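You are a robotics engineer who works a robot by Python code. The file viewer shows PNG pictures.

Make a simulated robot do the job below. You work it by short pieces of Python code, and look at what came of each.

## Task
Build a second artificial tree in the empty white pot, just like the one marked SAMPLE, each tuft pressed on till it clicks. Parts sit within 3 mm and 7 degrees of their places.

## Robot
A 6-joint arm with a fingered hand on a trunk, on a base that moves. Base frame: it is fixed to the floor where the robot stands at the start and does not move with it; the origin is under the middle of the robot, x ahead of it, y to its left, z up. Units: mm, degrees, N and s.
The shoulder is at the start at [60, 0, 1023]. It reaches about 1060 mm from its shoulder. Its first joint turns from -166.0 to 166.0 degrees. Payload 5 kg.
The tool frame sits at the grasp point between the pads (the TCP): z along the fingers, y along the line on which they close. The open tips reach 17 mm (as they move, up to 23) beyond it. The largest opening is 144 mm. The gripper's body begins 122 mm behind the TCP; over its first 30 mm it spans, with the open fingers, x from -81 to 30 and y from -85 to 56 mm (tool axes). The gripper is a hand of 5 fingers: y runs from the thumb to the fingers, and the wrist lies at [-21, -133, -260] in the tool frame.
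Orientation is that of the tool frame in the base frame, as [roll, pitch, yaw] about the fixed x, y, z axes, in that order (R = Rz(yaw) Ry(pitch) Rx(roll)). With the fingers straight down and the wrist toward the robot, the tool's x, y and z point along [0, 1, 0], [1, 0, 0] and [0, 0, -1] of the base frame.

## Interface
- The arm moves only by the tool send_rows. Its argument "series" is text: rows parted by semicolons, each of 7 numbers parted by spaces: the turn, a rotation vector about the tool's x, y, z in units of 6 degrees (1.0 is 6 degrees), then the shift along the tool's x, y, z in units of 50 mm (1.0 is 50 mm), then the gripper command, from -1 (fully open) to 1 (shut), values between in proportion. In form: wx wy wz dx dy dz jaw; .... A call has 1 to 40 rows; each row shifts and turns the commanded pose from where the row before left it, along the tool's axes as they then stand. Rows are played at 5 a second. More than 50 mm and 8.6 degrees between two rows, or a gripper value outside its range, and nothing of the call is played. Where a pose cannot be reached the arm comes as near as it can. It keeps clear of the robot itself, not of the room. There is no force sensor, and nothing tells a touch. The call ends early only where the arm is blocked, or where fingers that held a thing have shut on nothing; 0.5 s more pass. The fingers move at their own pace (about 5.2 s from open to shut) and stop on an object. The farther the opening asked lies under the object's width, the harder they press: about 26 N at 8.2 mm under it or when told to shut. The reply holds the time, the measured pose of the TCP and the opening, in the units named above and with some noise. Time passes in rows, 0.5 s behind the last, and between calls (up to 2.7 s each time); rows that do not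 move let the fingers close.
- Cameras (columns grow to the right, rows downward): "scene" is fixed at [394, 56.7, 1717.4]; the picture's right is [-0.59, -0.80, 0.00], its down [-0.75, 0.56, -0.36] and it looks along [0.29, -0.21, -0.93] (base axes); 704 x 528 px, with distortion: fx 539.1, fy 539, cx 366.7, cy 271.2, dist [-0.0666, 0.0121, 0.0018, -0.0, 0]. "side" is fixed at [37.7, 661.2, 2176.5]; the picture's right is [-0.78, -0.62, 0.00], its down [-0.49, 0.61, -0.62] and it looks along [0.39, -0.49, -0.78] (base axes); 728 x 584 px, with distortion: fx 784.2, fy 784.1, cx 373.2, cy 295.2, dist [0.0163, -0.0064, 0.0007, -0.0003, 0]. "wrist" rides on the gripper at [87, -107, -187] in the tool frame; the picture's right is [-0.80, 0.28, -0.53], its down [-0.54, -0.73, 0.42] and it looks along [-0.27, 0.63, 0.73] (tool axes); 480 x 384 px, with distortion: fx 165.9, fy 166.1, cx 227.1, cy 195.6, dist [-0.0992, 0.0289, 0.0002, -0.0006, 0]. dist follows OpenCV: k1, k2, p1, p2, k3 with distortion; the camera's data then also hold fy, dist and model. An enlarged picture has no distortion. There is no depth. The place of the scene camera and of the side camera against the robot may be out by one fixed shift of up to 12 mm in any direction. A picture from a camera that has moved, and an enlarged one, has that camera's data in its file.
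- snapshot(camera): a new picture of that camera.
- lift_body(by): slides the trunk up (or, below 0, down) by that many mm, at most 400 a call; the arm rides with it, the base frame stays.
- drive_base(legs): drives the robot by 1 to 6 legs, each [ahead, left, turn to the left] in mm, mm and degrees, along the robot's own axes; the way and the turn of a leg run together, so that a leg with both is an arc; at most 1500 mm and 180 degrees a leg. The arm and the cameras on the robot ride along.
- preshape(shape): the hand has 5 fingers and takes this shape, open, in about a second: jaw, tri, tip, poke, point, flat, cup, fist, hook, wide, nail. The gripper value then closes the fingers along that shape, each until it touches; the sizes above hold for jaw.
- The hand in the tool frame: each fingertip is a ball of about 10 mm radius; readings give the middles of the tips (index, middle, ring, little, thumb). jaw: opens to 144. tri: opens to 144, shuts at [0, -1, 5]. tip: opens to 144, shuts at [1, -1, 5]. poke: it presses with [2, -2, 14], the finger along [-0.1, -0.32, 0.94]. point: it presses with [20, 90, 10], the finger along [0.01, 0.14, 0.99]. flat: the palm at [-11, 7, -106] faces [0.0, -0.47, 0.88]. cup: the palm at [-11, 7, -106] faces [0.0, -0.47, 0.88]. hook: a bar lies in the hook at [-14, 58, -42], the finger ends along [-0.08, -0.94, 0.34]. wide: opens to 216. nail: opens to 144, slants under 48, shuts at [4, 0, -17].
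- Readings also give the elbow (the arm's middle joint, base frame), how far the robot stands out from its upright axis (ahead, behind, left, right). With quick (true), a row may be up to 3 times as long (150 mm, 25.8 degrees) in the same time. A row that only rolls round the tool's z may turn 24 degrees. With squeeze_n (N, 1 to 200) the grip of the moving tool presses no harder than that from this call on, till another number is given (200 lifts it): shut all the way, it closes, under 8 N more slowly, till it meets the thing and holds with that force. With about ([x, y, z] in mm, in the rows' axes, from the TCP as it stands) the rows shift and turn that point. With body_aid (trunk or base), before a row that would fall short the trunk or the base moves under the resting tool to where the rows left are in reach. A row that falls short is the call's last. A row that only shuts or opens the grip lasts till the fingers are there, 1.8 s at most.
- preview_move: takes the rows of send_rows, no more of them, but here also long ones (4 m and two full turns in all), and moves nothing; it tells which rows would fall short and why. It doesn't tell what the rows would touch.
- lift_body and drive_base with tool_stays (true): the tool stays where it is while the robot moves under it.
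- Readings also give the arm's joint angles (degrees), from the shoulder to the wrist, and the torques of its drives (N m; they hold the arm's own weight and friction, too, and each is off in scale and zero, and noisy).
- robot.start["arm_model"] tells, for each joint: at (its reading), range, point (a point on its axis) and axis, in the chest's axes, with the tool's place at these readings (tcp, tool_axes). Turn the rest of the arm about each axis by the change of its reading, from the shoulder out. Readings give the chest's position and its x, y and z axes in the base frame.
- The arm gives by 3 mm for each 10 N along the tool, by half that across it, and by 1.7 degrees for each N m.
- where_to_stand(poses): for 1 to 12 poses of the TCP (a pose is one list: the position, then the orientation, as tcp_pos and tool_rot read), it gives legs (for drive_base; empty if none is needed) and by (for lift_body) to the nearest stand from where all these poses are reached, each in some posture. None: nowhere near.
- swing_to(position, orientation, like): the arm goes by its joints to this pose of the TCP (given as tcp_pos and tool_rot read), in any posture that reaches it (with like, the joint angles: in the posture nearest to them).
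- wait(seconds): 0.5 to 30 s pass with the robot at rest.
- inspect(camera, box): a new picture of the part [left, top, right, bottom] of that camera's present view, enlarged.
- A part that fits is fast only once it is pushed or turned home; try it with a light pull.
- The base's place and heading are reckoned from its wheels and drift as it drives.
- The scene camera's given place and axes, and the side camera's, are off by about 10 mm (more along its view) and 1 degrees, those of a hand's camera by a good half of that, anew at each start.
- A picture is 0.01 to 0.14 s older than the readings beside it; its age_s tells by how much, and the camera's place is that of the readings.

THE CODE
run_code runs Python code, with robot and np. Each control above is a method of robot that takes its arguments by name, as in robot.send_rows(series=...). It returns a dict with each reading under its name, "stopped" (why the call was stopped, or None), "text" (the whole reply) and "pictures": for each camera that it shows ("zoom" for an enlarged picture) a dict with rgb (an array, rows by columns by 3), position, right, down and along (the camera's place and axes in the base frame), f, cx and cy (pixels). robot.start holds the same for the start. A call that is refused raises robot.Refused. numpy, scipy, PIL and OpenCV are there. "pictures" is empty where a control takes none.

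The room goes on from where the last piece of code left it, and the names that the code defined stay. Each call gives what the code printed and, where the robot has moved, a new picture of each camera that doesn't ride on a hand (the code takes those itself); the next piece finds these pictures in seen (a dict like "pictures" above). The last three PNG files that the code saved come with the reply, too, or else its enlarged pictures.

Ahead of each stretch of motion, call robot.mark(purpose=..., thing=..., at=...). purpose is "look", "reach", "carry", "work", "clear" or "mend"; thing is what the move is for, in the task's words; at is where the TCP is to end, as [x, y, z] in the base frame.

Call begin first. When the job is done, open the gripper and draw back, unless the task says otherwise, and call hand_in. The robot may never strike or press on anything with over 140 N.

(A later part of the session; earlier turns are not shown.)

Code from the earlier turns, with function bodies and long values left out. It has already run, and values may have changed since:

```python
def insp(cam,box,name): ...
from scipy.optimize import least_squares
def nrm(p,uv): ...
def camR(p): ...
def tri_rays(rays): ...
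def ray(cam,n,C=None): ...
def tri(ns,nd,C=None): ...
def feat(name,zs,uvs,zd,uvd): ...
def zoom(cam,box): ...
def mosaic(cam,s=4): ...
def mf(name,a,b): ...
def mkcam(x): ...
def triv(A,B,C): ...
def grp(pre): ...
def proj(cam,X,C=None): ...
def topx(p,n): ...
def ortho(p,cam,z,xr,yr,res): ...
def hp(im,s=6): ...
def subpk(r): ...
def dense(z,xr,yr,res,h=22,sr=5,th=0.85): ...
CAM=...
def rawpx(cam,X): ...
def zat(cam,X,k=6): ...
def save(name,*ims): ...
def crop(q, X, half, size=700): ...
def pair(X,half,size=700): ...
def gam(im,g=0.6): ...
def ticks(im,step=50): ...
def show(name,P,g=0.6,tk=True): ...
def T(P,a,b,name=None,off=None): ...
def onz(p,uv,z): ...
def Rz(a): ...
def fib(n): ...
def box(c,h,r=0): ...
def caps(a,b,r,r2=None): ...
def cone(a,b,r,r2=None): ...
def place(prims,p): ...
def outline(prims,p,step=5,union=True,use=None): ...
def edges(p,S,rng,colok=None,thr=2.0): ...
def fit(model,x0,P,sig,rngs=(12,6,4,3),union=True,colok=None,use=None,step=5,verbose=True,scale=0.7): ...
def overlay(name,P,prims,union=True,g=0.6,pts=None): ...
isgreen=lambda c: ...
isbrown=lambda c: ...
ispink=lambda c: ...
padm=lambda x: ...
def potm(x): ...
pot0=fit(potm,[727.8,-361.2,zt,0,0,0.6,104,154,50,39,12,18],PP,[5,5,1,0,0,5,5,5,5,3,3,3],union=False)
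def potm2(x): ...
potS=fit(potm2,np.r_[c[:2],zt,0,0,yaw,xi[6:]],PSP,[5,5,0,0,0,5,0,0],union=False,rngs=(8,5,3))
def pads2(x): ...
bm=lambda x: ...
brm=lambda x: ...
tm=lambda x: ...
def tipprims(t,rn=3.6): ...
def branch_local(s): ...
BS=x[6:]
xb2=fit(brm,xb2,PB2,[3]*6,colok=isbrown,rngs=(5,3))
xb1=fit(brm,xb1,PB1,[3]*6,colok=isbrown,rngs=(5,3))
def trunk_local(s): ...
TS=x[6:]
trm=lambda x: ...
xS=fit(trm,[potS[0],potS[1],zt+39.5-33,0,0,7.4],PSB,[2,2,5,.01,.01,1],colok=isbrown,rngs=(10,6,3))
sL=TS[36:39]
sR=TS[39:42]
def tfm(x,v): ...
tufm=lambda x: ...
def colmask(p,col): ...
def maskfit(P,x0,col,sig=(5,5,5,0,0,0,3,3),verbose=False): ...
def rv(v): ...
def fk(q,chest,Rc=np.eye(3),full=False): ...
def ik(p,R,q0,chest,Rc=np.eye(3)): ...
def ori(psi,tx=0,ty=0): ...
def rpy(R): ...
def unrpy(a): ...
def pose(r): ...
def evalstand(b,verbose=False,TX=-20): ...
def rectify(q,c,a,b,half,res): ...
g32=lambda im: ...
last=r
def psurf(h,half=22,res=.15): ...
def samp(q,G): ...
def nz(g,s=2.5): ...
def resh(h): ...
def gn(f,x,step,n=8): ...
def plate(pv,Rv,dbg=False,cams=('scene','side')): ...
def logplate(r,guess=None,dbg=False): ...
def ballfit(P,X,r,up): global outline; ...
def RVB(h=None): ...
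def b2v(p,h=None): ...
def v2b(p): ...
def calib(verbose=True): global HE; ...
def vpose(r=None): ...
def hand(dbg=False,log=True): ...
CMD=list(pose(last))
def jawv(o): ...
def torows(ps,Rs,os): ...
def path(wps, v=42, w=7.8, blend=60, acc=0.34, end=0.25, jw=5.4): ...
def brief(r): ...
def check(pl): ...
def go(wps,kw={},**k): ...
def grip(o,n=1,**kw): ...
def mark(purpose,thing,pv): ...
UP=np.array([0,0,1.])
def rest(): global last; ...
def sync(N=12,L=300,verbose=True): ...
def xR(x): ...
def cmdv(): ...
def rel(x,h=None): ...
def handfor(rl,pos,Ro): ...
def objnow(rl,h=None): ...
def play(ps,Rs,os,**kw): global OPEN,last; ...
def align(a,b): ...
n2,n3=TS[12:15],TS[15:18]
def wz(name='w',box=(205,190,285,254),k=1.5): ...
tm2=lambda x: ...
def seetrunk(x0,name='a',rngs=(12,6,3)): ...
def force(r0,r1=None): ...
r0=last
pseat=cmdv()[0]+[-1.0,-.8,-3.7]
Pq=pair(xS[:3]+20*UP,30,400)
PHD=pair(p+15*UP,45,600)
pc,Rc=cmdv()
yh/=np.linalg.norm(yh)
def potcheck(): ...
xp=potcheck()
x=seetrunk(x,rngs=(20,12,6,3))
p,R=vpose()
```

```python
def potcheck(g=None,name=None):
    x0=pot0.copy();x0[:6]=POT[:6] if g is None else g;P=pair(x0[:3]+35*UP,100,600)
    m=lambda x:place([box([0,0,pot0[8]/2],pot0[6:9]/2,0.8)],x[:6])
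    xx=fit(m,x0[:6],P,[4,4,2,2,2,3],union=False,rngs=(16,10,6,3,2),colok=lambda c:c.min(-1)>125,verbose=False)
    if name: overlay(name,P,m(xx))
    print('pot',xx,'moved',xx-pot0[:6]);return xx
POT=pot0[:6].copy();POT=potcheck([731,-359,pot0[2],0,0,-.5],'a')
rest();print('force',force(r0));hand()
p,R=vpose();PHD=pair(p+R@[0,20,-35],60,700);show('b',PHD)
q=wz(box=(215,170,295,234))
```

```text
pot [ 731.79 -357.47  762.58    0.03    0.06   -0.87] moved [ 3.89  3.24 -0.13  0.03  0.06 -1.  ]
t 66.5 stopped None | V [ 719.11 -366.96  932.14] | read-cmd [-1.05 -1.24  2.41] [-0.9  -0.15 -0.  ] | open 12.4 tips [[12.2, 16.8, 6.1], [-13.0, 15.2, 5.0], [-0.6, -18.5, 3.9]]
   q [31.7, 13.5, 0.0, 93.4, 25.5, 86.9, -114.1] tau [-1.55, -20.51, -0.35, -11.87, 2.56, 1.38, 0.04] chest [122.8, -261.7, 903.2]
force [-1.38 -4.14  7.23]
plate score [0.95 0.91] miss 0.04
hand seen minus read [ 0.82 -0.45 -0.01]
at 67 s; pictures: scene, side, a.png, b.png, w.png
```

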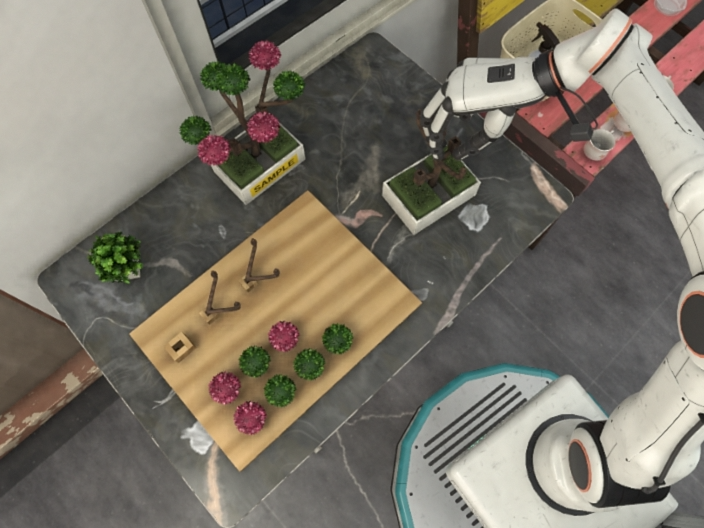

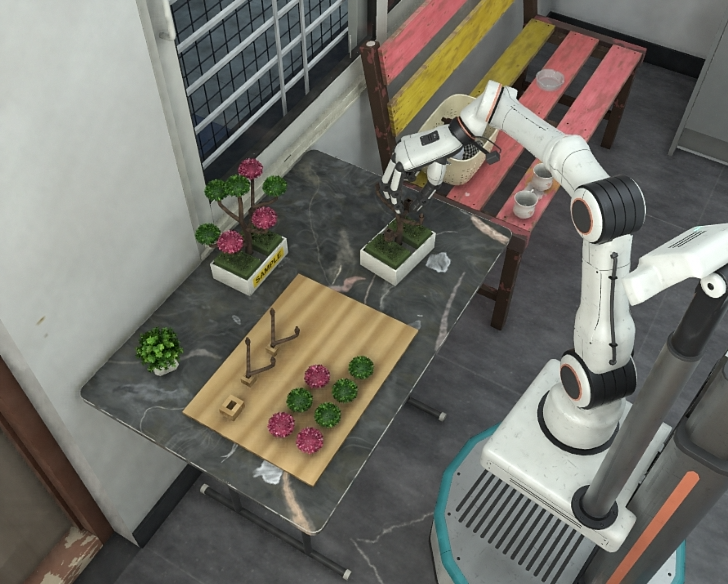

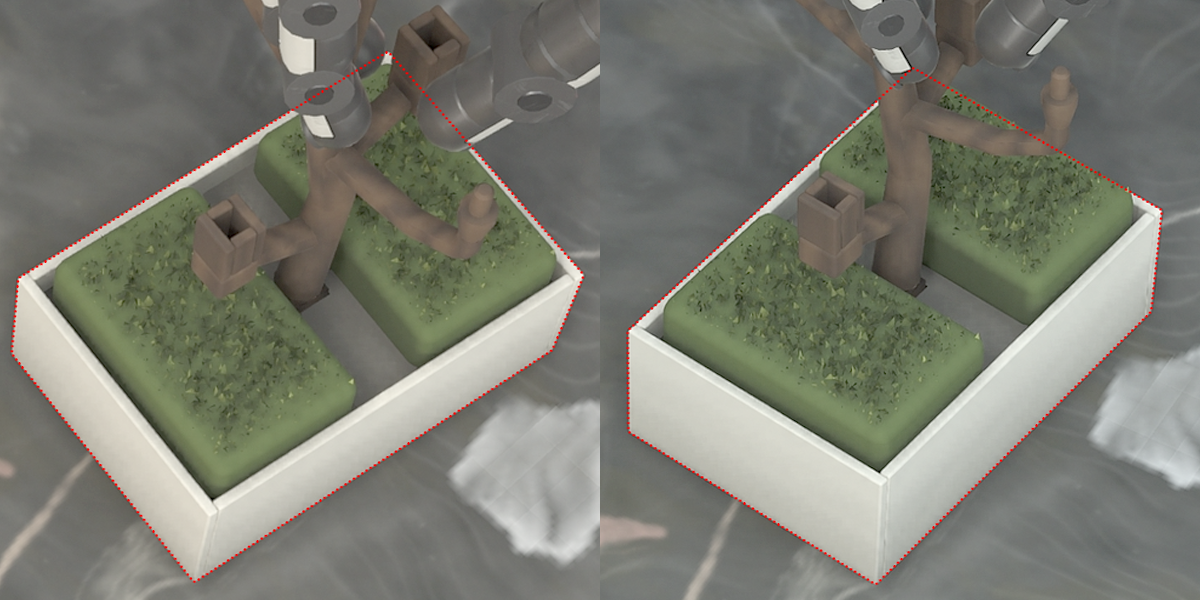

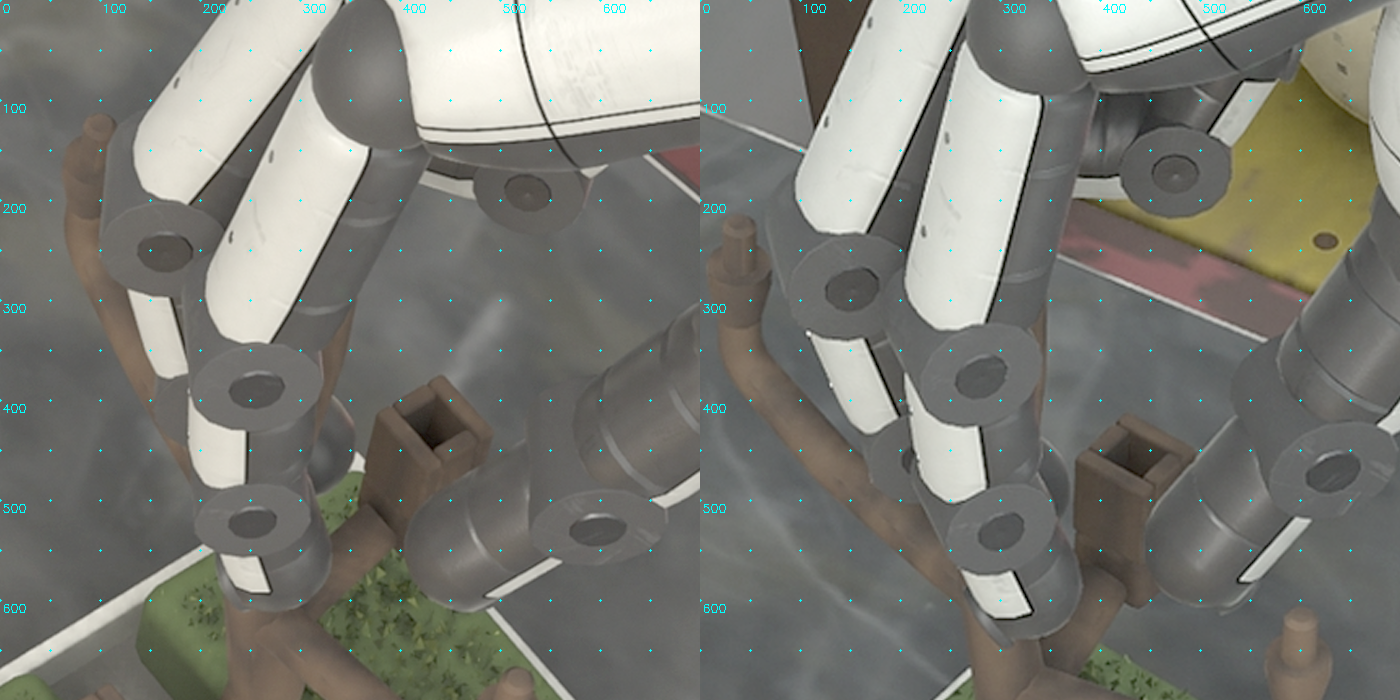

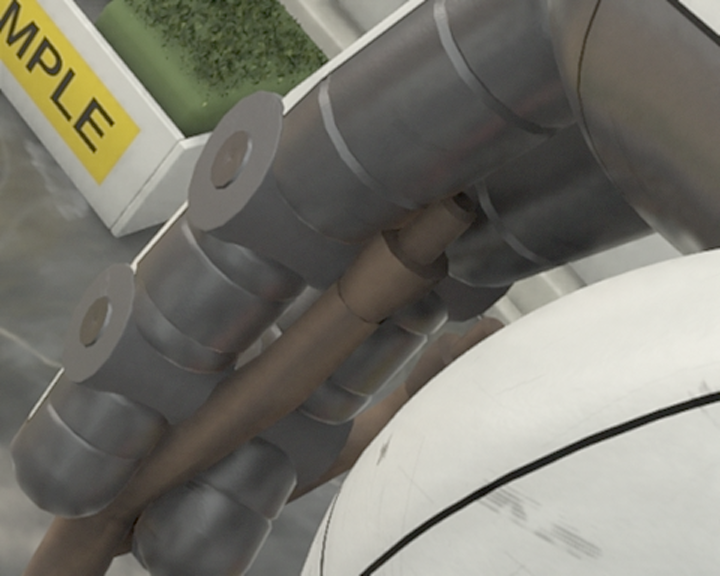

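```python
for n,a,b in [('iDIP',(252,522),(1001,531)),('iPIP',(257,390),(981,378)),('mPIP',(165,252),(852,289)),('tIP',(598,530),(1333,471)),('rDIP',(528,193),(1175,172)),('iMCP',(375,80),(1032,30)),('itip',(273,553),(1023,581)),('ttip',(469,548),(1211,542))]:
    print(n,(T(PHD,a,b)-p)@R)
def stem():
    global x
    x=seetrunk(x,rngs=(20,12,6,3));p,R=vpose()
    for z in(165,198): print(z,(tfm(x,n2+(n3-n2)*(z-n2[2])/(n3[2]-n2[2]))-p)@R)
    print('cone',(tfm(x,TS[:3]-[0,0,12])-p)@R)
    print('tips in trunk frame',((np.array(last['fingertips'])[[0,1,4]]*.991@R.T+p-x[:3])@xR(x)).round(1).tolist())
stem()
```

```text
iDIP [ 24.07  27.47 -13.87]
iPIP [ 25.63  38.22 -46.81]
mPIP [ -1.01  56.54 -43.5 ]
tIP [ 12.28 -31.27 -23.49]
rDIP [-25.93  -1.57 -55.74]
iMCP [  21.     43.51 -114.44]
itip [12.58 17.91  5.28]
ttip [  1.61 -16.78   1.96]
fit [ 730.92 -356.47  767.9     0.39    1.28   -0.87] 
   sd [0.08 0.11 0.13 0.04 0.03 0.03] n [314, 370, 65, 34] med 0.47
165 [-0.21 21.17  3.33]
198 [ -0.59  24.32 -29.91]
cone [  1.97  30.34 -58.95]
tips in trunk frame [[-11.7, 11.5, 162.6], [4.8, -7.3, 161.0], [-27.5, -21.6, 156.5]]
at 67 s; pictures: a.png
```

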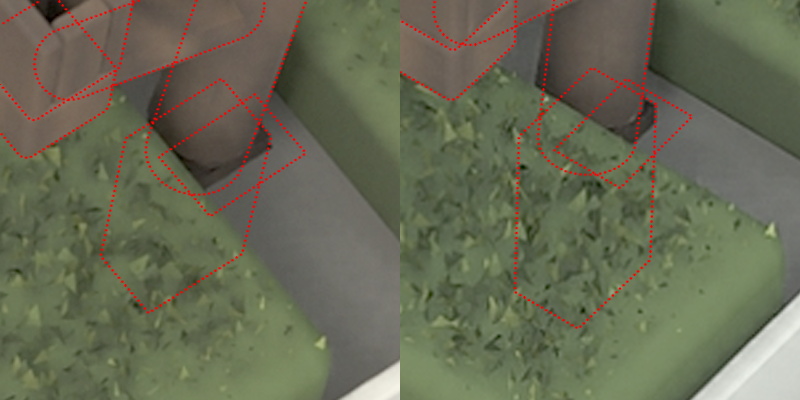

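```python
mark('mend','trunk',cmdv()[0])
last=robot.wait(seconds=2);brief(last);print('force',force(r0));POT=potcheck();stem()
```

```text
t 68.5 stopped None | V [ 719.6  -367.16  932.44] | read-cmd [-0.55 -1.44  2.71] [-1.11 -0.37  0.1 ] | open 11.9 tips [[12.5, 15.7, 5.7], [-12.7, 14.3, 4.5], [-0.6, -18.5, 3.9]]
   q [31.7, 13.3, 0.0, 93.5, 25.8, 86.6, -114.2] tau [-1.52, -20.14, -0.34, -11.47, 2.48, 1.63, 0.13] chest [122.8, -261.7, 903.1]
force [-0.26 -4.67  7.27]
pot [ 731.77 -357.46  762.61    0.04    0.09   -0.89] moved [ 3.86  3.25 -0.1   0.04  0.09 -1.02]
fit [ 731.02 -356.57  767.93    0.33    1.3    -0.8 ] 
   sd [0.08 0.1  0.13 0.04 0.03 0.03] n [322, 367, 65, 38] med 0.44
165 [ 0.17 21.06  3.64]
198 [ -0.36  24.25 -29.6 ]
cone [  2.06  30.3  -58.64]
tips in trunk frame [[-12.3, 10.7, 163.1], [4.2, -8.1, 161.6], [-27.2, -21.9, 156.7]]
at 69 s; pictures: scene, side, a.png
```

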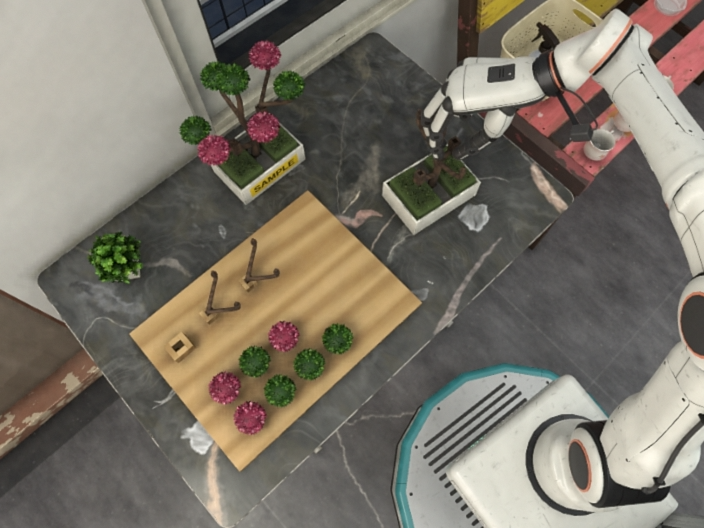

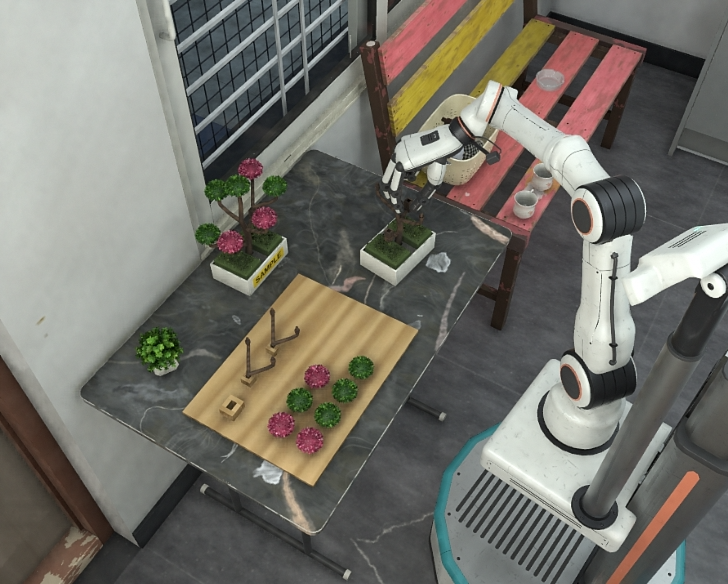

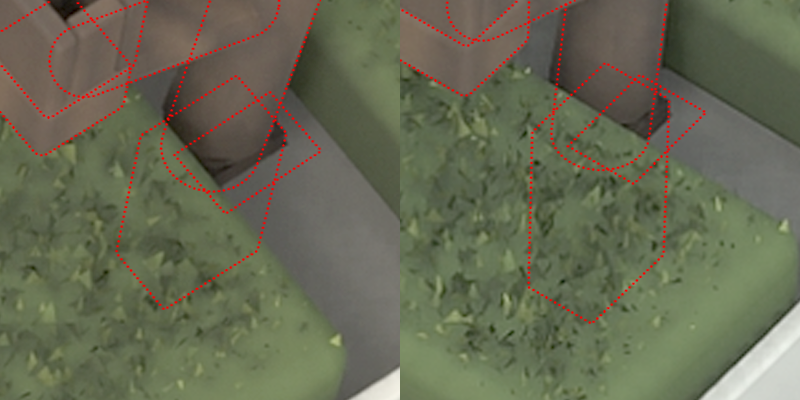

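```python
last=robot.preshape(shape='tip');OPEN=144.;print(last['text']);brief(last);print('force',force(r0))
POT=potcheck();stem();p,R=vpose();show('b',pair(p+R@[0,20,-20],95,600),tk=False)
```

```text
time: 69.4
tcp_pos: [725.3, -373.1, 927.6]
tool_rot: [168.1, -7.4, 134.6]
opening: 143.4
shape: tip
fingertips: [[1.8, 82.0, 4.5], [-13.1, -5.5, -64.7], [-34.7, -9.7, -78.8], [-50.7, -10.7, -88.3], [0.4, -81.8, 2.8]]
joint angles: [31.9, 13.8, 0.0, 93.8, 26.3, 86.9, -114.6]
joint torques: [0.84, -24.16, -0.42, -14.76, 2.86, 1.59, -0.15]
elbow: [285.1, -325.5, 1236.4]
trunk travel left (down, up): [-313.0, 277.0]
robot x, y, heading: [121.6, -263.8, -0.0]
stands out: [681.0, 319.0, 319.0, 345.0]
chest position: [122.7, -262.0, 903.3]
chest axes: [[1.0, 0.0036, -0.0009], [-0.0036, 1.0, 0.0002], [0.0009, -0.0002, 1.0]]
t 69.4 stopped None | V [ 720.6  -365.88  929.76] | read-cmd [ 0.45 -0.14  0.01] [ 0.02 -0.23  0.01] | open 143.4 tips [[1.8, 82.0, 4.5], [-13.1, -5.5, -64.7], [0.4, -81.8, 2.8]]
   q [31.9, 13.8, 0.0, 93.8, 26.3, 86.9, -114.6] tau [0.84, -24.16, -0.42, -14.76, 2.86, 1.59, -0.15] chest [122.7, -262.0, 903.3]
force [ 0.4  -0.05  0.37]
pot [ 731.77 -357.46  762.64    0.01    0.07   -0.89] moved [ 3.86  3.25 -0.07  0.01  0.07 -1.02]
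fit [ 731.57 -356.76  767.81    0.2     0.14   -0.78] 
   sd [0.07 0.09 0.13 0.03 0.03 0.03] n [436, 452, 70, 43] med 0.44
165 [ 2.37 18.11  0.92]
198 [  2.88  21.28 -32.33]
cone [  6.24  27.3  -61.28]
tips in trunk frame [[45.4, 48.5, 174.2], [-9.6, -36.2, 221.5], [-68.9, -62.5, 143.0]]
at 69 s; pictures: scene, side, a.png, b.png
```

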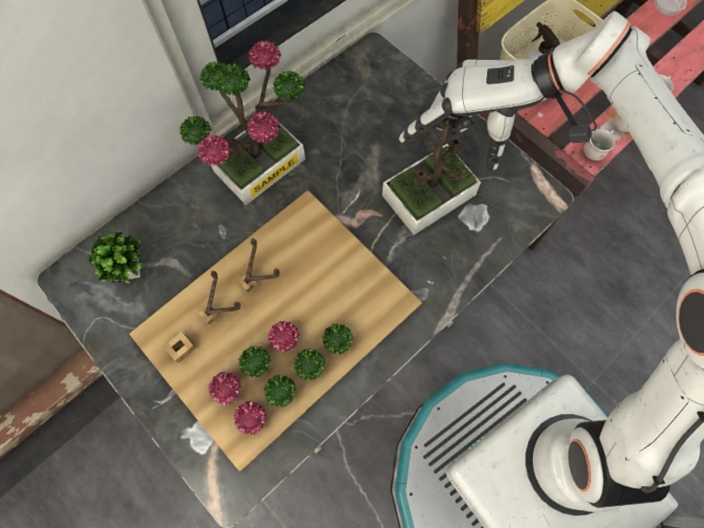

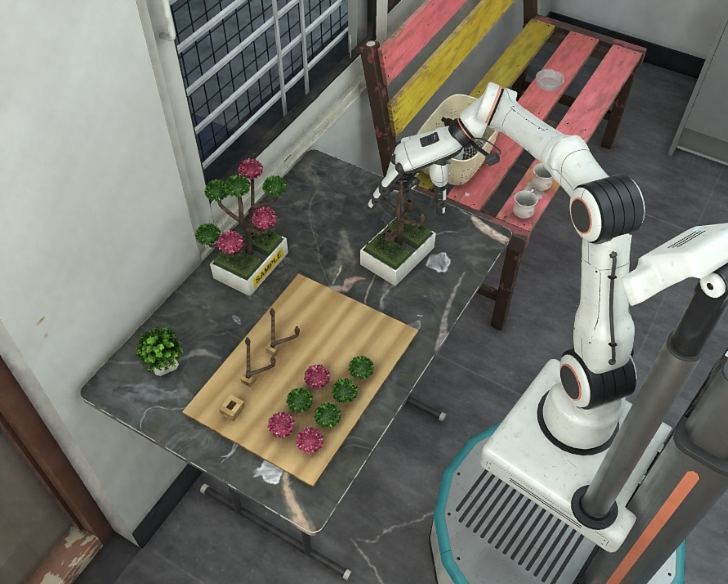

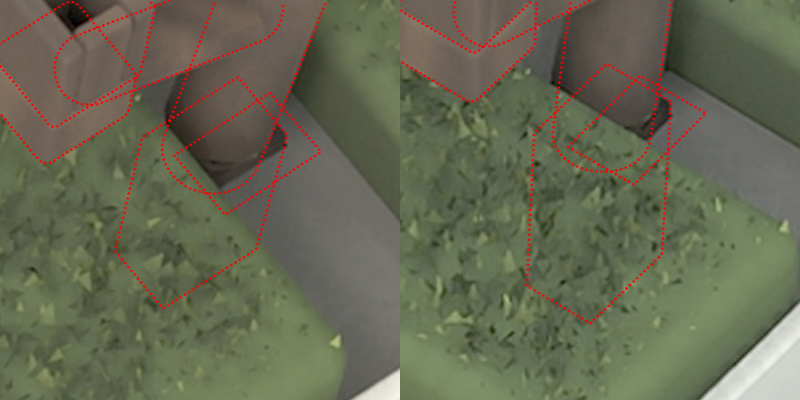

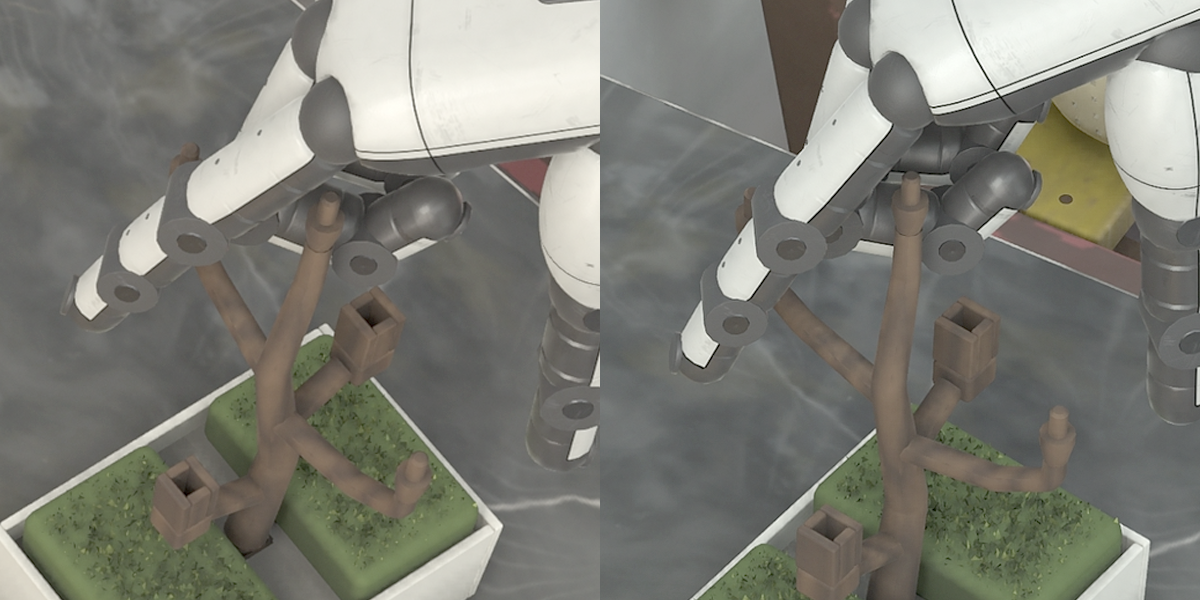

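```python
XT=x.copy()
def seg(a,b,r,n=None):
    a=np.array(a,float);b=np.array(b,float);n=n or int(np.linalg.norm(a-b)/4)+2
    return np.c_[np.linspace(a,b,n),np.full(n,r)]
def handsph(o,cam=True):
    f=lambda a,b,c:np.array([np.interp(o,[0,12,30,144],[a[k]+(a[k]-b[k])*12/18,a[k],b[k],c[k]]) for k in range(3)])
    it=f((12.3,16.3,5.3),(12,25.2,5),(12,81.4,5));iD=f((13.5,26.5,-14),(13.5,37,-13),(12,71.7,-15.4));iP=f((14.5,38,-47),(15,47,-47),(12.5,60.3,-49));iM=(14,42,-112)
    mt=f((-12.4,16,5),(-12.6,25.2,5),(-12.4,81.5,6));mD=f((-12.5,32,-11),(-12.5,41,-11),(-12.5,90.7,-16));mP=f((-12,56,-43.5),(-12,63,-45),(-12,88,-57));mM=(-10,47,-112)
    tt=f((0,-17.3,4),(0,-26.3,4),(0,-82.8,3.3));tI=f((1,-32,-23),(0.5,-40.5,-22.5),(2,-73.7,-24));tM=f((4,-50,-66),(4,-53,-67),(5,-60,-67))
    S=[seg(it,iD,10),seg(iD,iP,10.3),seg(iP,iM,11),seg(mt,mD,10),seg(mD,mP,10.3),seg(mP,mM,11),seg(tt,tI,11),seg(tI,tM,12),seg((8,-46,-88),(11,-42,-104),22),
       seg((-36,-1.5,-56),(-36,36,-53),10.5),seg((-36,36,-53),(-34,44,-112),11),seg((-54,-5,-68),(-57,25,-68),10),seg((-57,25,-68),(-62,30,-118),11),seg((-36,-1.5,-56),(-35,-10,-78),10)]
    S+=[seg(a+[0,s*9,1],a+[0,s*6,8],2.5,3) for a,s in[(it,1),(mt,1),(tt,-1)]]
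    S+=[seg((xx,36,-120),(xx*.7-6,-65,-168),18,12) for xx in(14,-10,-35,-60)]+[seg((-21,-75,-183),(-21,-133,-260),45,8)]
    if cam: S+=[seg((92,-118,-200),(93,-119,-201),20,2)]
    return np.vstack(S)
def boxs(c,h,r=2):
    g=[np.linspace(-a+r,a-r,max(2,int(a/1.5))) for a in h];G=np.stack(np.meshgrid(*g),-1).reshape(-1,3)
    G=G[(abs(G)>np.array(h)-r-.01).any(1)];return np.c_[G+c,np.full(len(G),r)]
def tips_s(t): return [seg(t-[0,0,3],t-[0,0,10],3),seg(t-[0,0,13],t-[0,0,24],5.5)]
def br_s():
    hi,lo,rh,mh,kh,rl,ml,kl=BS[:24].reshape(8,3)
    return dict(hi=np.vstack([seg(rh,mh,4),seg(mh,kh,3.8)]),lo=np.vstack([seg(rl,ml,4),seg(ml,kl,3.8)]),hit=np.vstack(tips_s(hi)),lot=np.vstack(tips_s(lo)))
def tr_s():
    top,far,near,n1,n2,n3,f0,f1,f2,e0,e1,e2,sL,sR,l0,l1,r0,r1=TS[:54].reshape(18,3)
    return np.vstack(tips_s(top)+tips_s(far)+tips_s(near)+[seg([0,0,36],n1,7.5),seg(n1,n2,7),seg(n2,n3,5.5),seg(n3,top-[0,0,22],4.8),seg(f0,f1,4.8),seg(f1,f2,4.3),seg(f2,far-[0,0,22],4),seg(e0,e1,4.8),seg(e1,e2,4.3),seg(e2,near-[0,0,22],4),seg(l0,l1,5),seg(r0,r1,5),boxs(sL-[0,0,14.5],[8,8,14.5]),boxs(sR-[0,0,14.5],[8,8,14.5])])
def mv(S,p,R): return np.c_[S[:,:3]@R.T+p,S[:,3]]
from scipy.spatial.distance import cdist
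def clr(A,B): return (cdist(A[:,:3],B[:,:3])-A[:,3:4]-B[None,:,3]).min()
BSP=br_s();TSP=tr_s();BALL=np.vstack(list(BSP.values()));HOLD=boxs([0,0,8.5],[12,12,8.5])
def bgrasp(arm,rootside,s0,mis,tx):
    hi,lo,rh,mh,kh,rl,ml,kl=BS[:24].reshape(8,3);N=np.array([rh,mh,kh] if arm=='hi' else [rl,ml,kl]);ss=np.linalg.norm(N-[0,0,23],axis=1)
    at=lambda s:np.array([np.interp(s,ss,N[:,k]) for k in range(3)])
    ex=(at(s0-12.3)-at(s0+12.3))*rootside;ex/=np.linalg.norm(ex);ey=np.cross(-UP,ex);ey/=np.linalg.norm(ey)
    R=np.c_[ex,ey,np.cross(ex,ey)]@rv([0,np.radians(mis),0])@rv([np.radians(tx),0,0])
    c=(at(s0)*2+at(s0-12.3)+at(s0+12.3))/4
    return c-R@[0,0,4.7],R
seatR=(sR-[0,0,17.8],np.eye(3));seatL=(sL-[0,0,17.8],Rz(180))
H20=handsph(19);out=[]
for arm,rs in[('hi',1),('lo',1),('lo',-1),('hi',-1)]:
  best=[]
  for s0 in(26,30,34,38):
    for mis in(-6,0,6):
      for tx in(-15,0,10,20,30):
        p,R=bgrasp(arm,rs,s0,mis,tx);H=mv(H20,p,R);oth='lo' if arm=='hi' else 'hi'
        c=[clr(H,np.vstack([BSP[oth],BSP[oth+'t']])),clr(H,HOLD),(H[:,2]-H[:,3]).min(),clr(mv(H,*seatR),TSP),clr(mv(H,*seatL),TSP)]
        best.append([s0,mis,tx,np.degrees(np.arctan2(R[1,1],R[0,1]))]+c)
  best=np.array(best);print(arm,rs,'s0 mis tx psi | other holder board R L')
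  print(best[np.argsort(-best[:,[4,5,6,7]].min(1))[:4]].round(1));print(best[np.argsort(-best[:,[4,5,6,8]].min(1))[:6]].round(1))
save('a',np.zeros((8,8,3),np.uint8))
```

```text
hi 1 s0 mis tx psi | other holder board R L
[[38.   6.  10.  30.7 13.7 12.4 18.2 12.8  6.3]
 [38.   0.  10.  29.7 12.6 12.1 17.3 10.5  1.1]
 [34.   6.  10.  30.6 10.8  9.9 16.7 11.1  5.1]
 [34.   0.  10.  29.6 10.4  9.6 15.9  9.5 -1.8]]
[[38.   6.   0.  33.1  6.8 14.4 22.4 17.2  6.6]
 [38.   6.  10.  30.7 13.7 12.4 18.2 12.8  6.3]
 [34.   6.  10.  30.6 10.8  9.9 16.7 11.1  5.1]
 [30.   6.  10.  30.5  7.2  7.4 15.2 10.1  4. ]
 [34.   6.   0.  33.1  5.1 11.9 20.9 14.5  2. ]
 [38.   0.  10.  29.7 12.6 12.1 17.3 10.5  1.1]]
lo 1 s0 mis tx psi | other holder board R L
[[ 38.    6.  -15.  -36.8   2.3  14.7   7.4  17.8  -0.7]
 [ 38.    0.  -15.  -35.1   0.9  13.7   7.5  17.   -9. ]
 [ 38.    6.    0.  -36.4  -0.9  12.6  12.8  16.2  14.3]
 [ 34.    6.  -15.  -37.2  -0.9  12.3   7.3  15.2  -1.5]]
[[ 38.    6.  -15.  -36.8   2.3  14.7   7.4  17.8  -0.7]
 [ 38.    6.    0.  -36.4  -0.9  12.6  12.8  16.2  14.3]
 [ 34.    6.  -15.  -37.2  -0.9  12.3   7.3  15.2  -1.5]
 [ 38.    0.    0.  -36.4  -3.   12.3  12.   15.9   8.7]
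 [ 34.    6.    0.  -36.3  -3.7   9.7  12.2  13.1  13.1]
 [ 30.    6.  -15.  -37.7  -4.3  10.1   7.3  12.8  -2.3]]
lo -1 s0 mis tx psi | other holder board R L
[[ 38.   -6.  -15.  143.9   2.2  12.1   7.4   5.4   3.1]
 [ 38.   -6.   30.  142.8  14.2   5.7   0.9   1.9 -13.7]
 [ 34.   -6.   30.  141.7  10.8   3.1   0.3  -0.  -13.1]
 [ 34.   -6.  -15.  144.7  -0.6  10.6   7.3   5.7   2.8]]
[[ 38.   -6.  -15.  143.9   2.2  12.1   7.4   5.4   3.1]
 [ 34.   -6.  -15.  144.7  -0.6  10.6   7.3   5.7   2.8]
 [ 38.    0.  -15.  142.3  -1.3  11.1   7.5   0.7  -0.5]
 [ 30.   -6.  -15.  145.4  -3.4   9.2   7.3   5.3   2.6]
 [ 38.   -6.   10.  143.4  12.4   8.5   8.3  -2.5  -4. ]
 [ 34.    0.  -15.  143.1  -4.    9.5   7.3   0.8  -0.6]]
hi -1 s0 mis tx psi | other holder board R L
[[  38.    -6.     0.  -146.9   -0.7   15.1   22.5   -0.1   -0.6]
 [  34.    -6.     0.  -146.9   -0.7   11.8   21.    -0.7   -3.5]
 [  38.     0.     0.  -146.9   -0.7   14.6   21.5   -2.3   -5.5]
 [  34.     6.     0.  -146.9   -1.6   10.9   18.8   -3.9  -11.1]]
[[  38.    -6.     0.  -146.9   -0.7   15.1   22.5   -0.1   -0.6]
 [  34.    -6.     0.  -146.9   -0.7   11.8   21.    -0.7   -3.5]
 [  34.     0.    10.  -143.4   -4.8   10.    16.     9.7   -1.2]
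 [  34.     6.    10.  -142.4   -4.8   10.1   15.3    9.6   -5. ]
 [  38.     0.     0.  -146.9   -0.7   14.6   21.5   -2.3   -5.5]
 [  30.    -6.     0.  -146.9   -4.4    8.5   19.5   -2.9   -5.7]]
at 69 s; pictures: a.png
```

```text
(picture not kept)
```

```python
sync();calib()
pc,Rc=cmdv()
mark('clear','trunk',pc+[0,0,115])
go([(pc+Rc@[-5,0,-40],Rc,144,20),(pc+Rc@[-2,5,-125],Rc,144)],v=30)
GB=bgrasp('hi',1,38,6,10)
gB=tfm(xb1,GB[0]);RgB=xR(xb1)@GB[1]
mark('reach','branch',gB)
last=robot.preshape(shape='tri');OPEN=144.;sync()
for h in(0,15,30,45): 
    H=mv(handsph(24),gB+h*UP,RgB);print(h,clr(H,mv(BALL,xb1[:3],xR(xb1))),clr(H,mv(BALL,xb2[:3],xR(xb2))))
go([(gB+[-25,-150,235],RgB,75,110),(gB+[0,-5,100],RgB,34,45),(gB+38*UP,RgB,22)])
rest();hand()
p,R=vpose();PHD=pair(p-10*UP,55,600);overlay('a',PHD,brm(xb1),pts=np.array(last['fingertips'])[[0,1,4]]*.991@R.T+p)
```

```text
sync [-0.72 -0.11 -0.46] [ 0.06 -0.07 -0.05] rms 0.4
HE [-3.91  6.16  2.08 -0.08  0.13 -0.26 -8.79 -6.71  0.59 -1.03]
[[-0.16 -0.28  0.26]
 [ 0.04  0.22  0.16]
 [ 0.66 -0.6  -0.64]
 [ 0.11 -0.29  0.84]
 [ 1.05  0.55  0.  ]
 [-0.87  0.28 -0.11]]
7 rows; every row is in reach
t 71.3 stopped None | V [ 716.08 -392.8  1052.81] | read-cmd [-1.6   0.39  1.65] [-0.18 -0.16 -0.02] | open 136.2 tips [[-0.9, 80.0, 4.1], [-12.2, -4.8, -65.7], [-0.1, -83.2, 2.6]]
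   q [34.6, 14.6, 0.0, 75.4, 16.2, 104.5, -110.2] tau [0.94, -24.8, -0.4, -14.78, 2.81, 1.42, -0.15] chest [122.7, -262.1, 903.3]
sync [ 0.15  0.27 -0.31] [ 0.    0.   -0.02] rms 0.58
0 8.094763031196106 12.20378777158011
15 9.420098055434249 17.073615335251915
30 10.68056292491692 22.53034827086513
45 15.125774581488116 29.06355360404467
26 rows; every row is in reach
t 78.7 stopped None | V [797.31   5.32 849.76] | read-cmd [-2.14  0.9   1.47] [-0.17  0.11  0.  ] | open 22.1 tips [[12.2, 20.9, 6.1], [-12.6, 20.7, 5.9], [0.2, -21.4, 4.1]]
   q [-24.5, 22.8, 0.0, 85.2, -19.9, 49.2, -28.2] tau [0.69, -30.23, -0.45, -16.43, -0.16, -1.57, -0.09] chest [122.5, -260.1, 902.6]
t 79.2 stopped None | V [797.41   5.31 849.66] | read-cmd [-2.04  0.9   1.37] [-0.17  0.11  0.  ] | open 22.1 tips [[12.2, 20.9, 6.1], [-12.6, 20.7, 5.9], [0.2, -21.4, 4.1]]
   q [-24.5, 22.9, 0.0, 85.2, -19.9, 49.2, -28.2] tau [0.55, -30.4, -0.31, -16.06, -0.13, -1.68, -0.01] chest [122.6, -260.1, 902.6]
plate score [0.74 0.92] miss 0.18
hand seen minus read [ 0.23  0.19 -0.12]
at 79 s; pictures: scene, side, a.png
```

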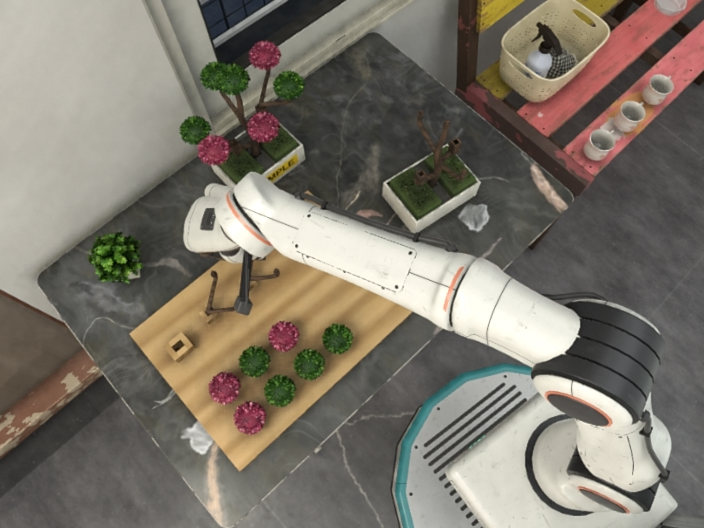

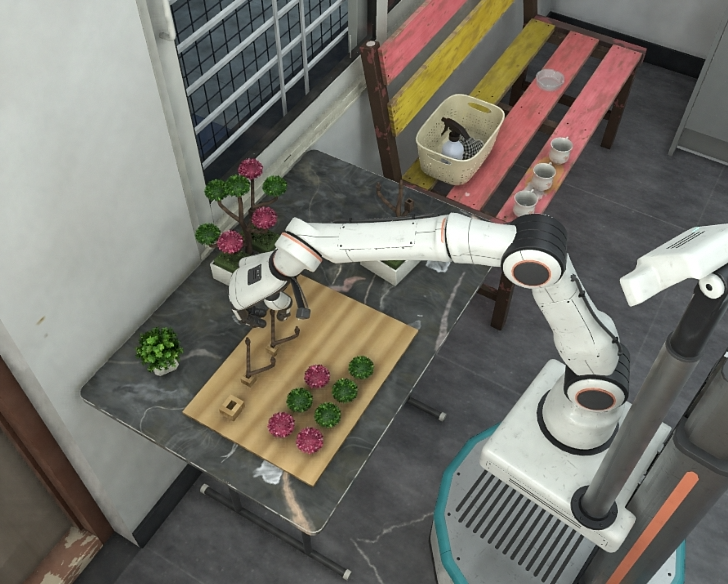

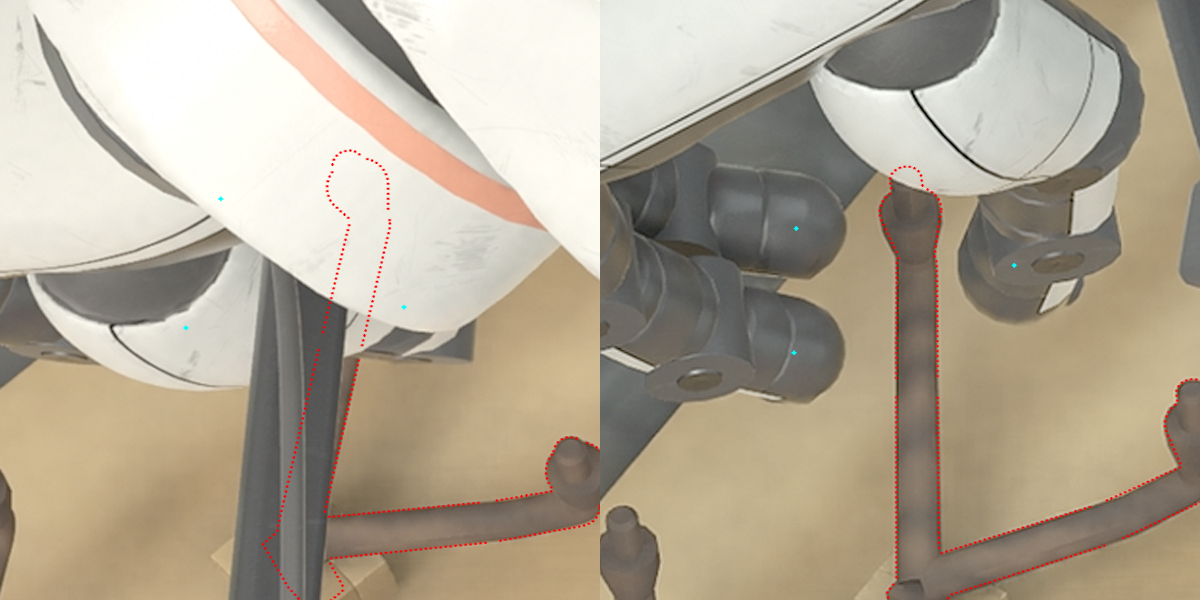

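```python
w0=robot.start['pictures']['wrist'];p0,Rt=pose(robot.start)
WC0=(Rt.T@(w0['position']-p0),Rt.T@camR(w0));WX=np.zeros(6);WN=[0];WP={}
def setw(key,wx=None):
    wx=WX if wx is None else wx;p,R=WP[key];CAM[key]=(p+R@(.991*WC0[0]+wx[:3]),R@rv(np.radians(wx[3:]))@WC0[1])
def wshot(X,half,size=600,h=None):
    WN[0]+=1;key='w%d'%WN[0];WP[key]=h or vpose();setw(key);CAM['wrist']=CAM[key]
    o,R=CAM[key];d=np.linalg.norm(np.array(X)-o);q=zat('wrist',X,max(1.01,min(6,384/(2.3*half/((np.array(X)-o)@R)[2]*166))));q['cam']=key
    return crop(q,X,half,size)
WD=[(wshot(tfm(xb1,[0,-25,35]),60),brm(xb1)),(wshot(tfm(xb2,[0,-25,35]),60),brm(xb2))]
go([(gB+[.8,-.4,-.3],RgB,22)],v=18);rest();hand()
p,R=vpose();print('grip error in tool axes',(p-gB)@R)
WD+=[(wshot(tfm(xb1,[0,-25,35]),60),brm(xb1)),(wshot(tfm(xb2,[0,-25,35]),60),brm(xb2))]
PHD=pair(p-5*UP,45,600);overlay('a',[PHD[1],WD[2][0]],brm(xb1),pts=np.array(last['fingertips'])[[0,1,4]]*.991@R.T+p)
```

```text
5 rows; every row is in reach
t 80.5 stopped None | V [800.18   3.66 809.42] | read-cmd [-0.03 -0.35 -0.6 ] [-0.3   0.26 -0.15] | open 22.1 tips [[12.2, 20.9, 6.1], [-12.6, 20.7, 5.9], [0.2, -21.4, 4.1]]
   q [-24.4, 25.0, 0.0, 87.8, -19.0, 43.7, -26.0] tau [0.61, -31.44, -0.38, -15.73, -0.14, -1.73, 0.01] chest [122.6, -260.1, 902.6]
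t 81.0 stopped None | V [800.28   3.66 809.91] | read-cmd [ 0.07 -0.35 -0.1 ] [-0.17  0.11 -0.2 ] | open 22.1 tips [[12.2, 20.9, 6.1], [-12.6, 20.7, 5.9], [0.2, -21.4, 4.1]]
   q [-24.4, 24.9, 0.0, 87.8, -18.9, 43.7, -26.0] tau [0.59, -31.01, -0.33, -15.87, -0.18, -1.67, -0.03] chest [122.6, -260.1, 902.6]
plate score [0.78 0.92] miss 0.11
hand seen minus read [-0.19  1.26  0.74]
grip error in tool axes [-1.    0.28  0.62]
at 81 s; pictures: scene, side, a.png
```

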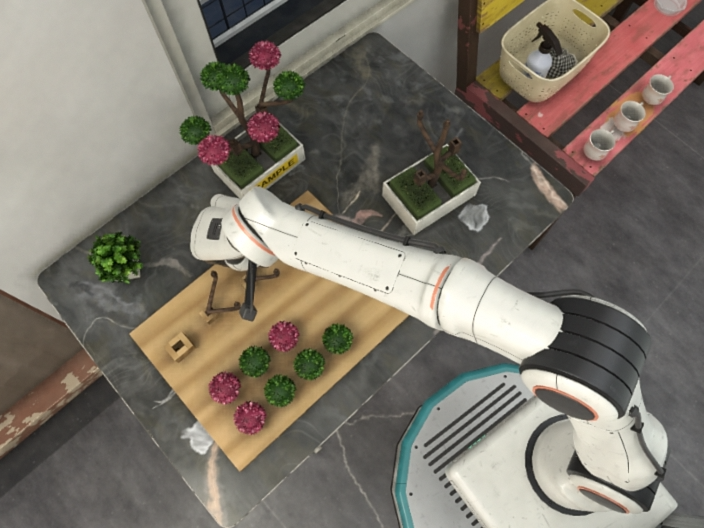

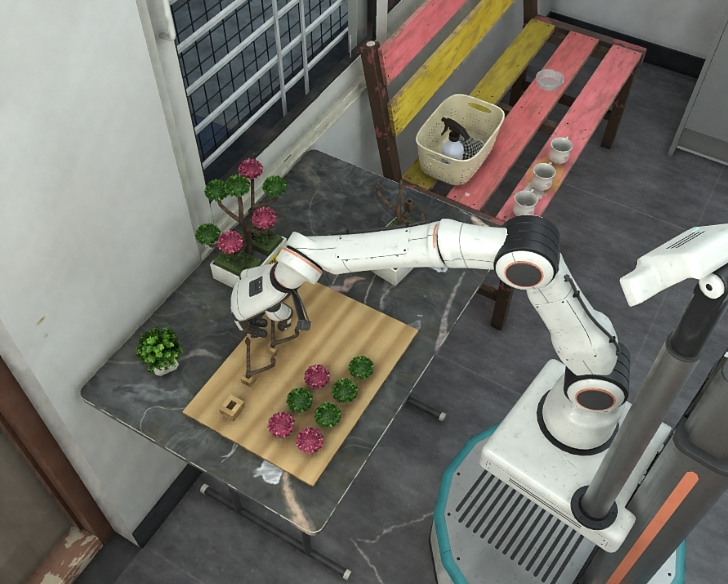

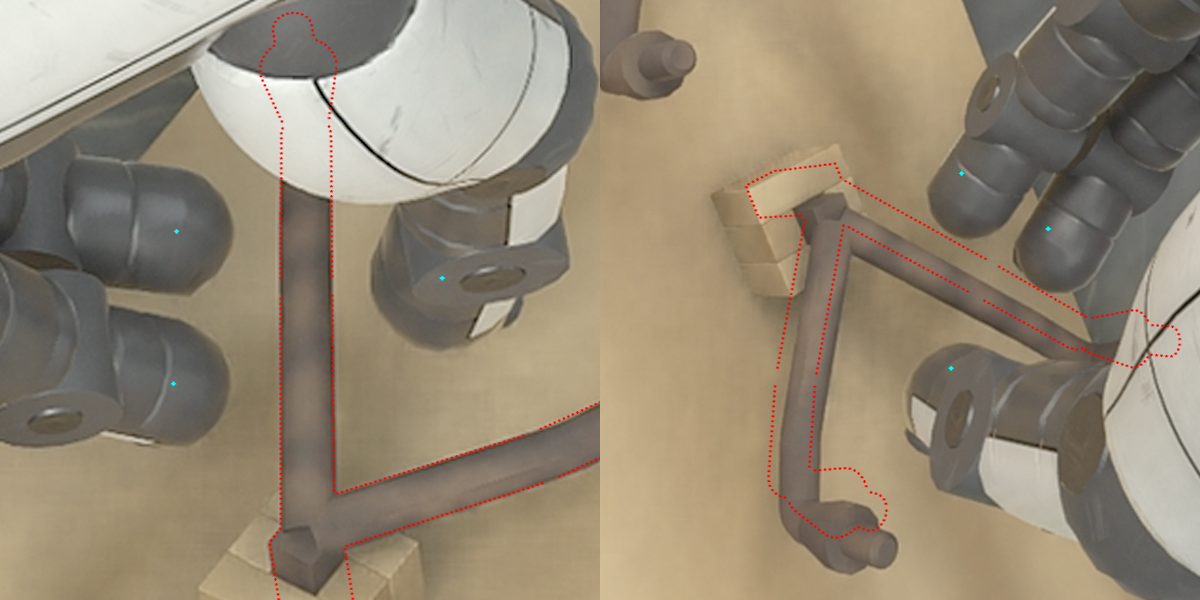

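```python
tipsV=np.array(last['fingertips'])[[0,1,4]]*.991@R.T+p
WPTS=[(WD[2][0],X,uv,3.) for X,uv in zip(tipsV,[(373,193),(460,247),(357,393)])]+[(WD[2][0],tfm(xb1,BS[3:6]),(283,549),2.),(WD[2][0],tfm(xb2,BS[3:6]),(80,58),2.)]
def wcal(rngs=(None,8,4,3)):
    global WX
    for rng in rngs:
        D=[]
        if rng:
            for q,pr in WD:
                setw(q['cam']);S=outline(pr,q,6);e,ok=edges(q,S,rng,isbrown);V=np.vstack(pr);S=S[ok]
                D.append((q,V[S[:,0].astype(int)]*(1-S[:,2:3])+V[S[:,1].astype(int)]*S[:,2:3],e[ok],S[:,5:7]))
        def res(w):
            for k in WP:setw(k,w)
            return np.concatenate([(topx(q,proj(q['cam'],X))-uv)/s for q,X,uv,s in WPTS]+[((topx(q,proj(q['cam'],X))-e)*n).sum(1)/8 for q,X,e,n in D]+[w[:3]/5,w[3:]/.6])
        s=least_squares(res,WX,loss='soft_l1');WX=s.x;res(WX)
    print('WX',WX,[len(d[1]) for d in D],s.fun[:2*len(WPTS)],np.median(abs(s.fun))*8)
wcal()
for a,b in[((166,379),(373,193)),((168,230),(460,247)),((443,276),(357,393))]:
    X,e=tri_rays([ray('side',nrm(PHD[1],a)),ray(WD[2][0]['cam'],nrm(WD[2][0],b))]);print((X-p)@R,np.round(e,2))
print('rod in tool',(tfm(xb1,BS[6:15].reshape(3,3))-p)@R)
overlay('a',[crop(q,np.vstack(pr).mean(0),60,350) for q,pr in WD],brm(xb1)+brm(xb2))
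```

```text
WX [ 5.44  5.86 -0.56  0.3  -0.22  0.51] [96, 153, 49, 169] [-1.63  1.23 -1.64  1.41  0.8   1.13  0.5  -0.28 -0.37 -0.05] 0.9488627530426068
[11.76 21.46  4.89] [0.01 0.01]
[-12.44  21.35   4.52] [0.22 0.22]
[  1.25 -21.73   2.24] [0.53 0.53]
rod in tool [[ 35.19   0.4    8.22]
 [ -0.36  -0.32   3.78]
 [-24.2   -0.57   1.98]]
at 81 s; pictures: a.png
```

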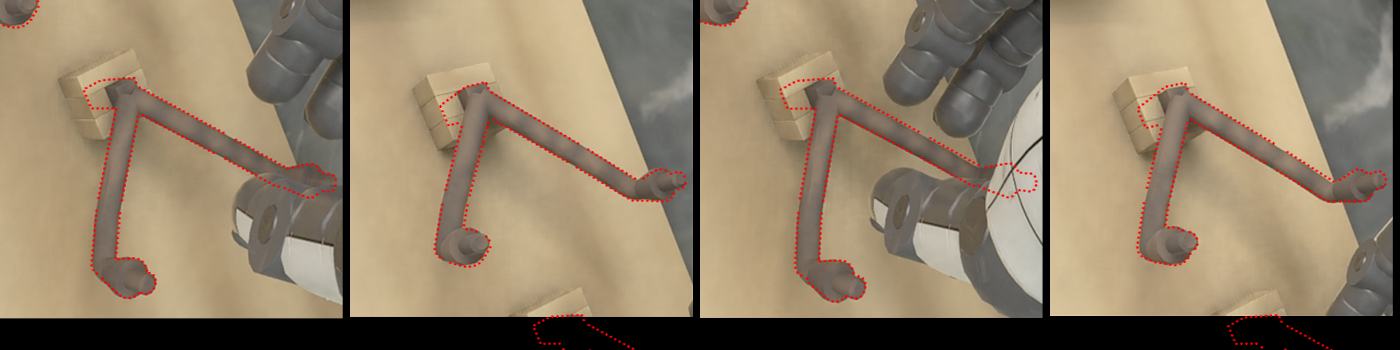

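```python
grip(0,1,squeeze_n=10)
def seebranch(x0,name='a',sig=(4,4,4,5,5,5),rngs=(14,8,5,3),wr=True,extra=[],fixed=(0,1)):
    c=tfm(x0,[0,-20,30]);P=pair(c,58,600);W=wshot(c,60)
    x=fit(brm,x0,[P[i] for i in fixed]+([crop(W,c,60,300)] if wr else []),sig,colok=isbrown,rngs=rngs);overlay(name,P+[W],brm(x)+extra);seebranch.P=P+[W];return x
x=seebranch(xb1);print(x-xb1)
```

```text
t 82.5 stopped None | V [800.18   3.56 809.91] | read-cmd [-0.03 -0.45 -0.1 ] [-0.17  0.11 -0.2 ] | open 3.6 tips [[11.8, 10.5, 6.3], [-11.9, 9.8, 5.3], [-0.2, -14.3, 4.7]]
   q [-24.4, 24.9, 0.0, 87.9, -18.9, 43.7, -26.0] tau [0.61, -30.65, -0.39, -16.25, -0.2, -1.71, -0.06] chest [122.6, -260.1, 902.6]
fit [776.24  29.26 769.34  -1.47   1.1    5.95] 
   sd [0.22 0.24 0.34 0.34 0.2  0.18] n [39, 60, 32] med 0.55
[-0.13 -0.98 -0.46 -1.54  1.1  -1.49]
at 83 s; pictures: scene, side, a.png
```

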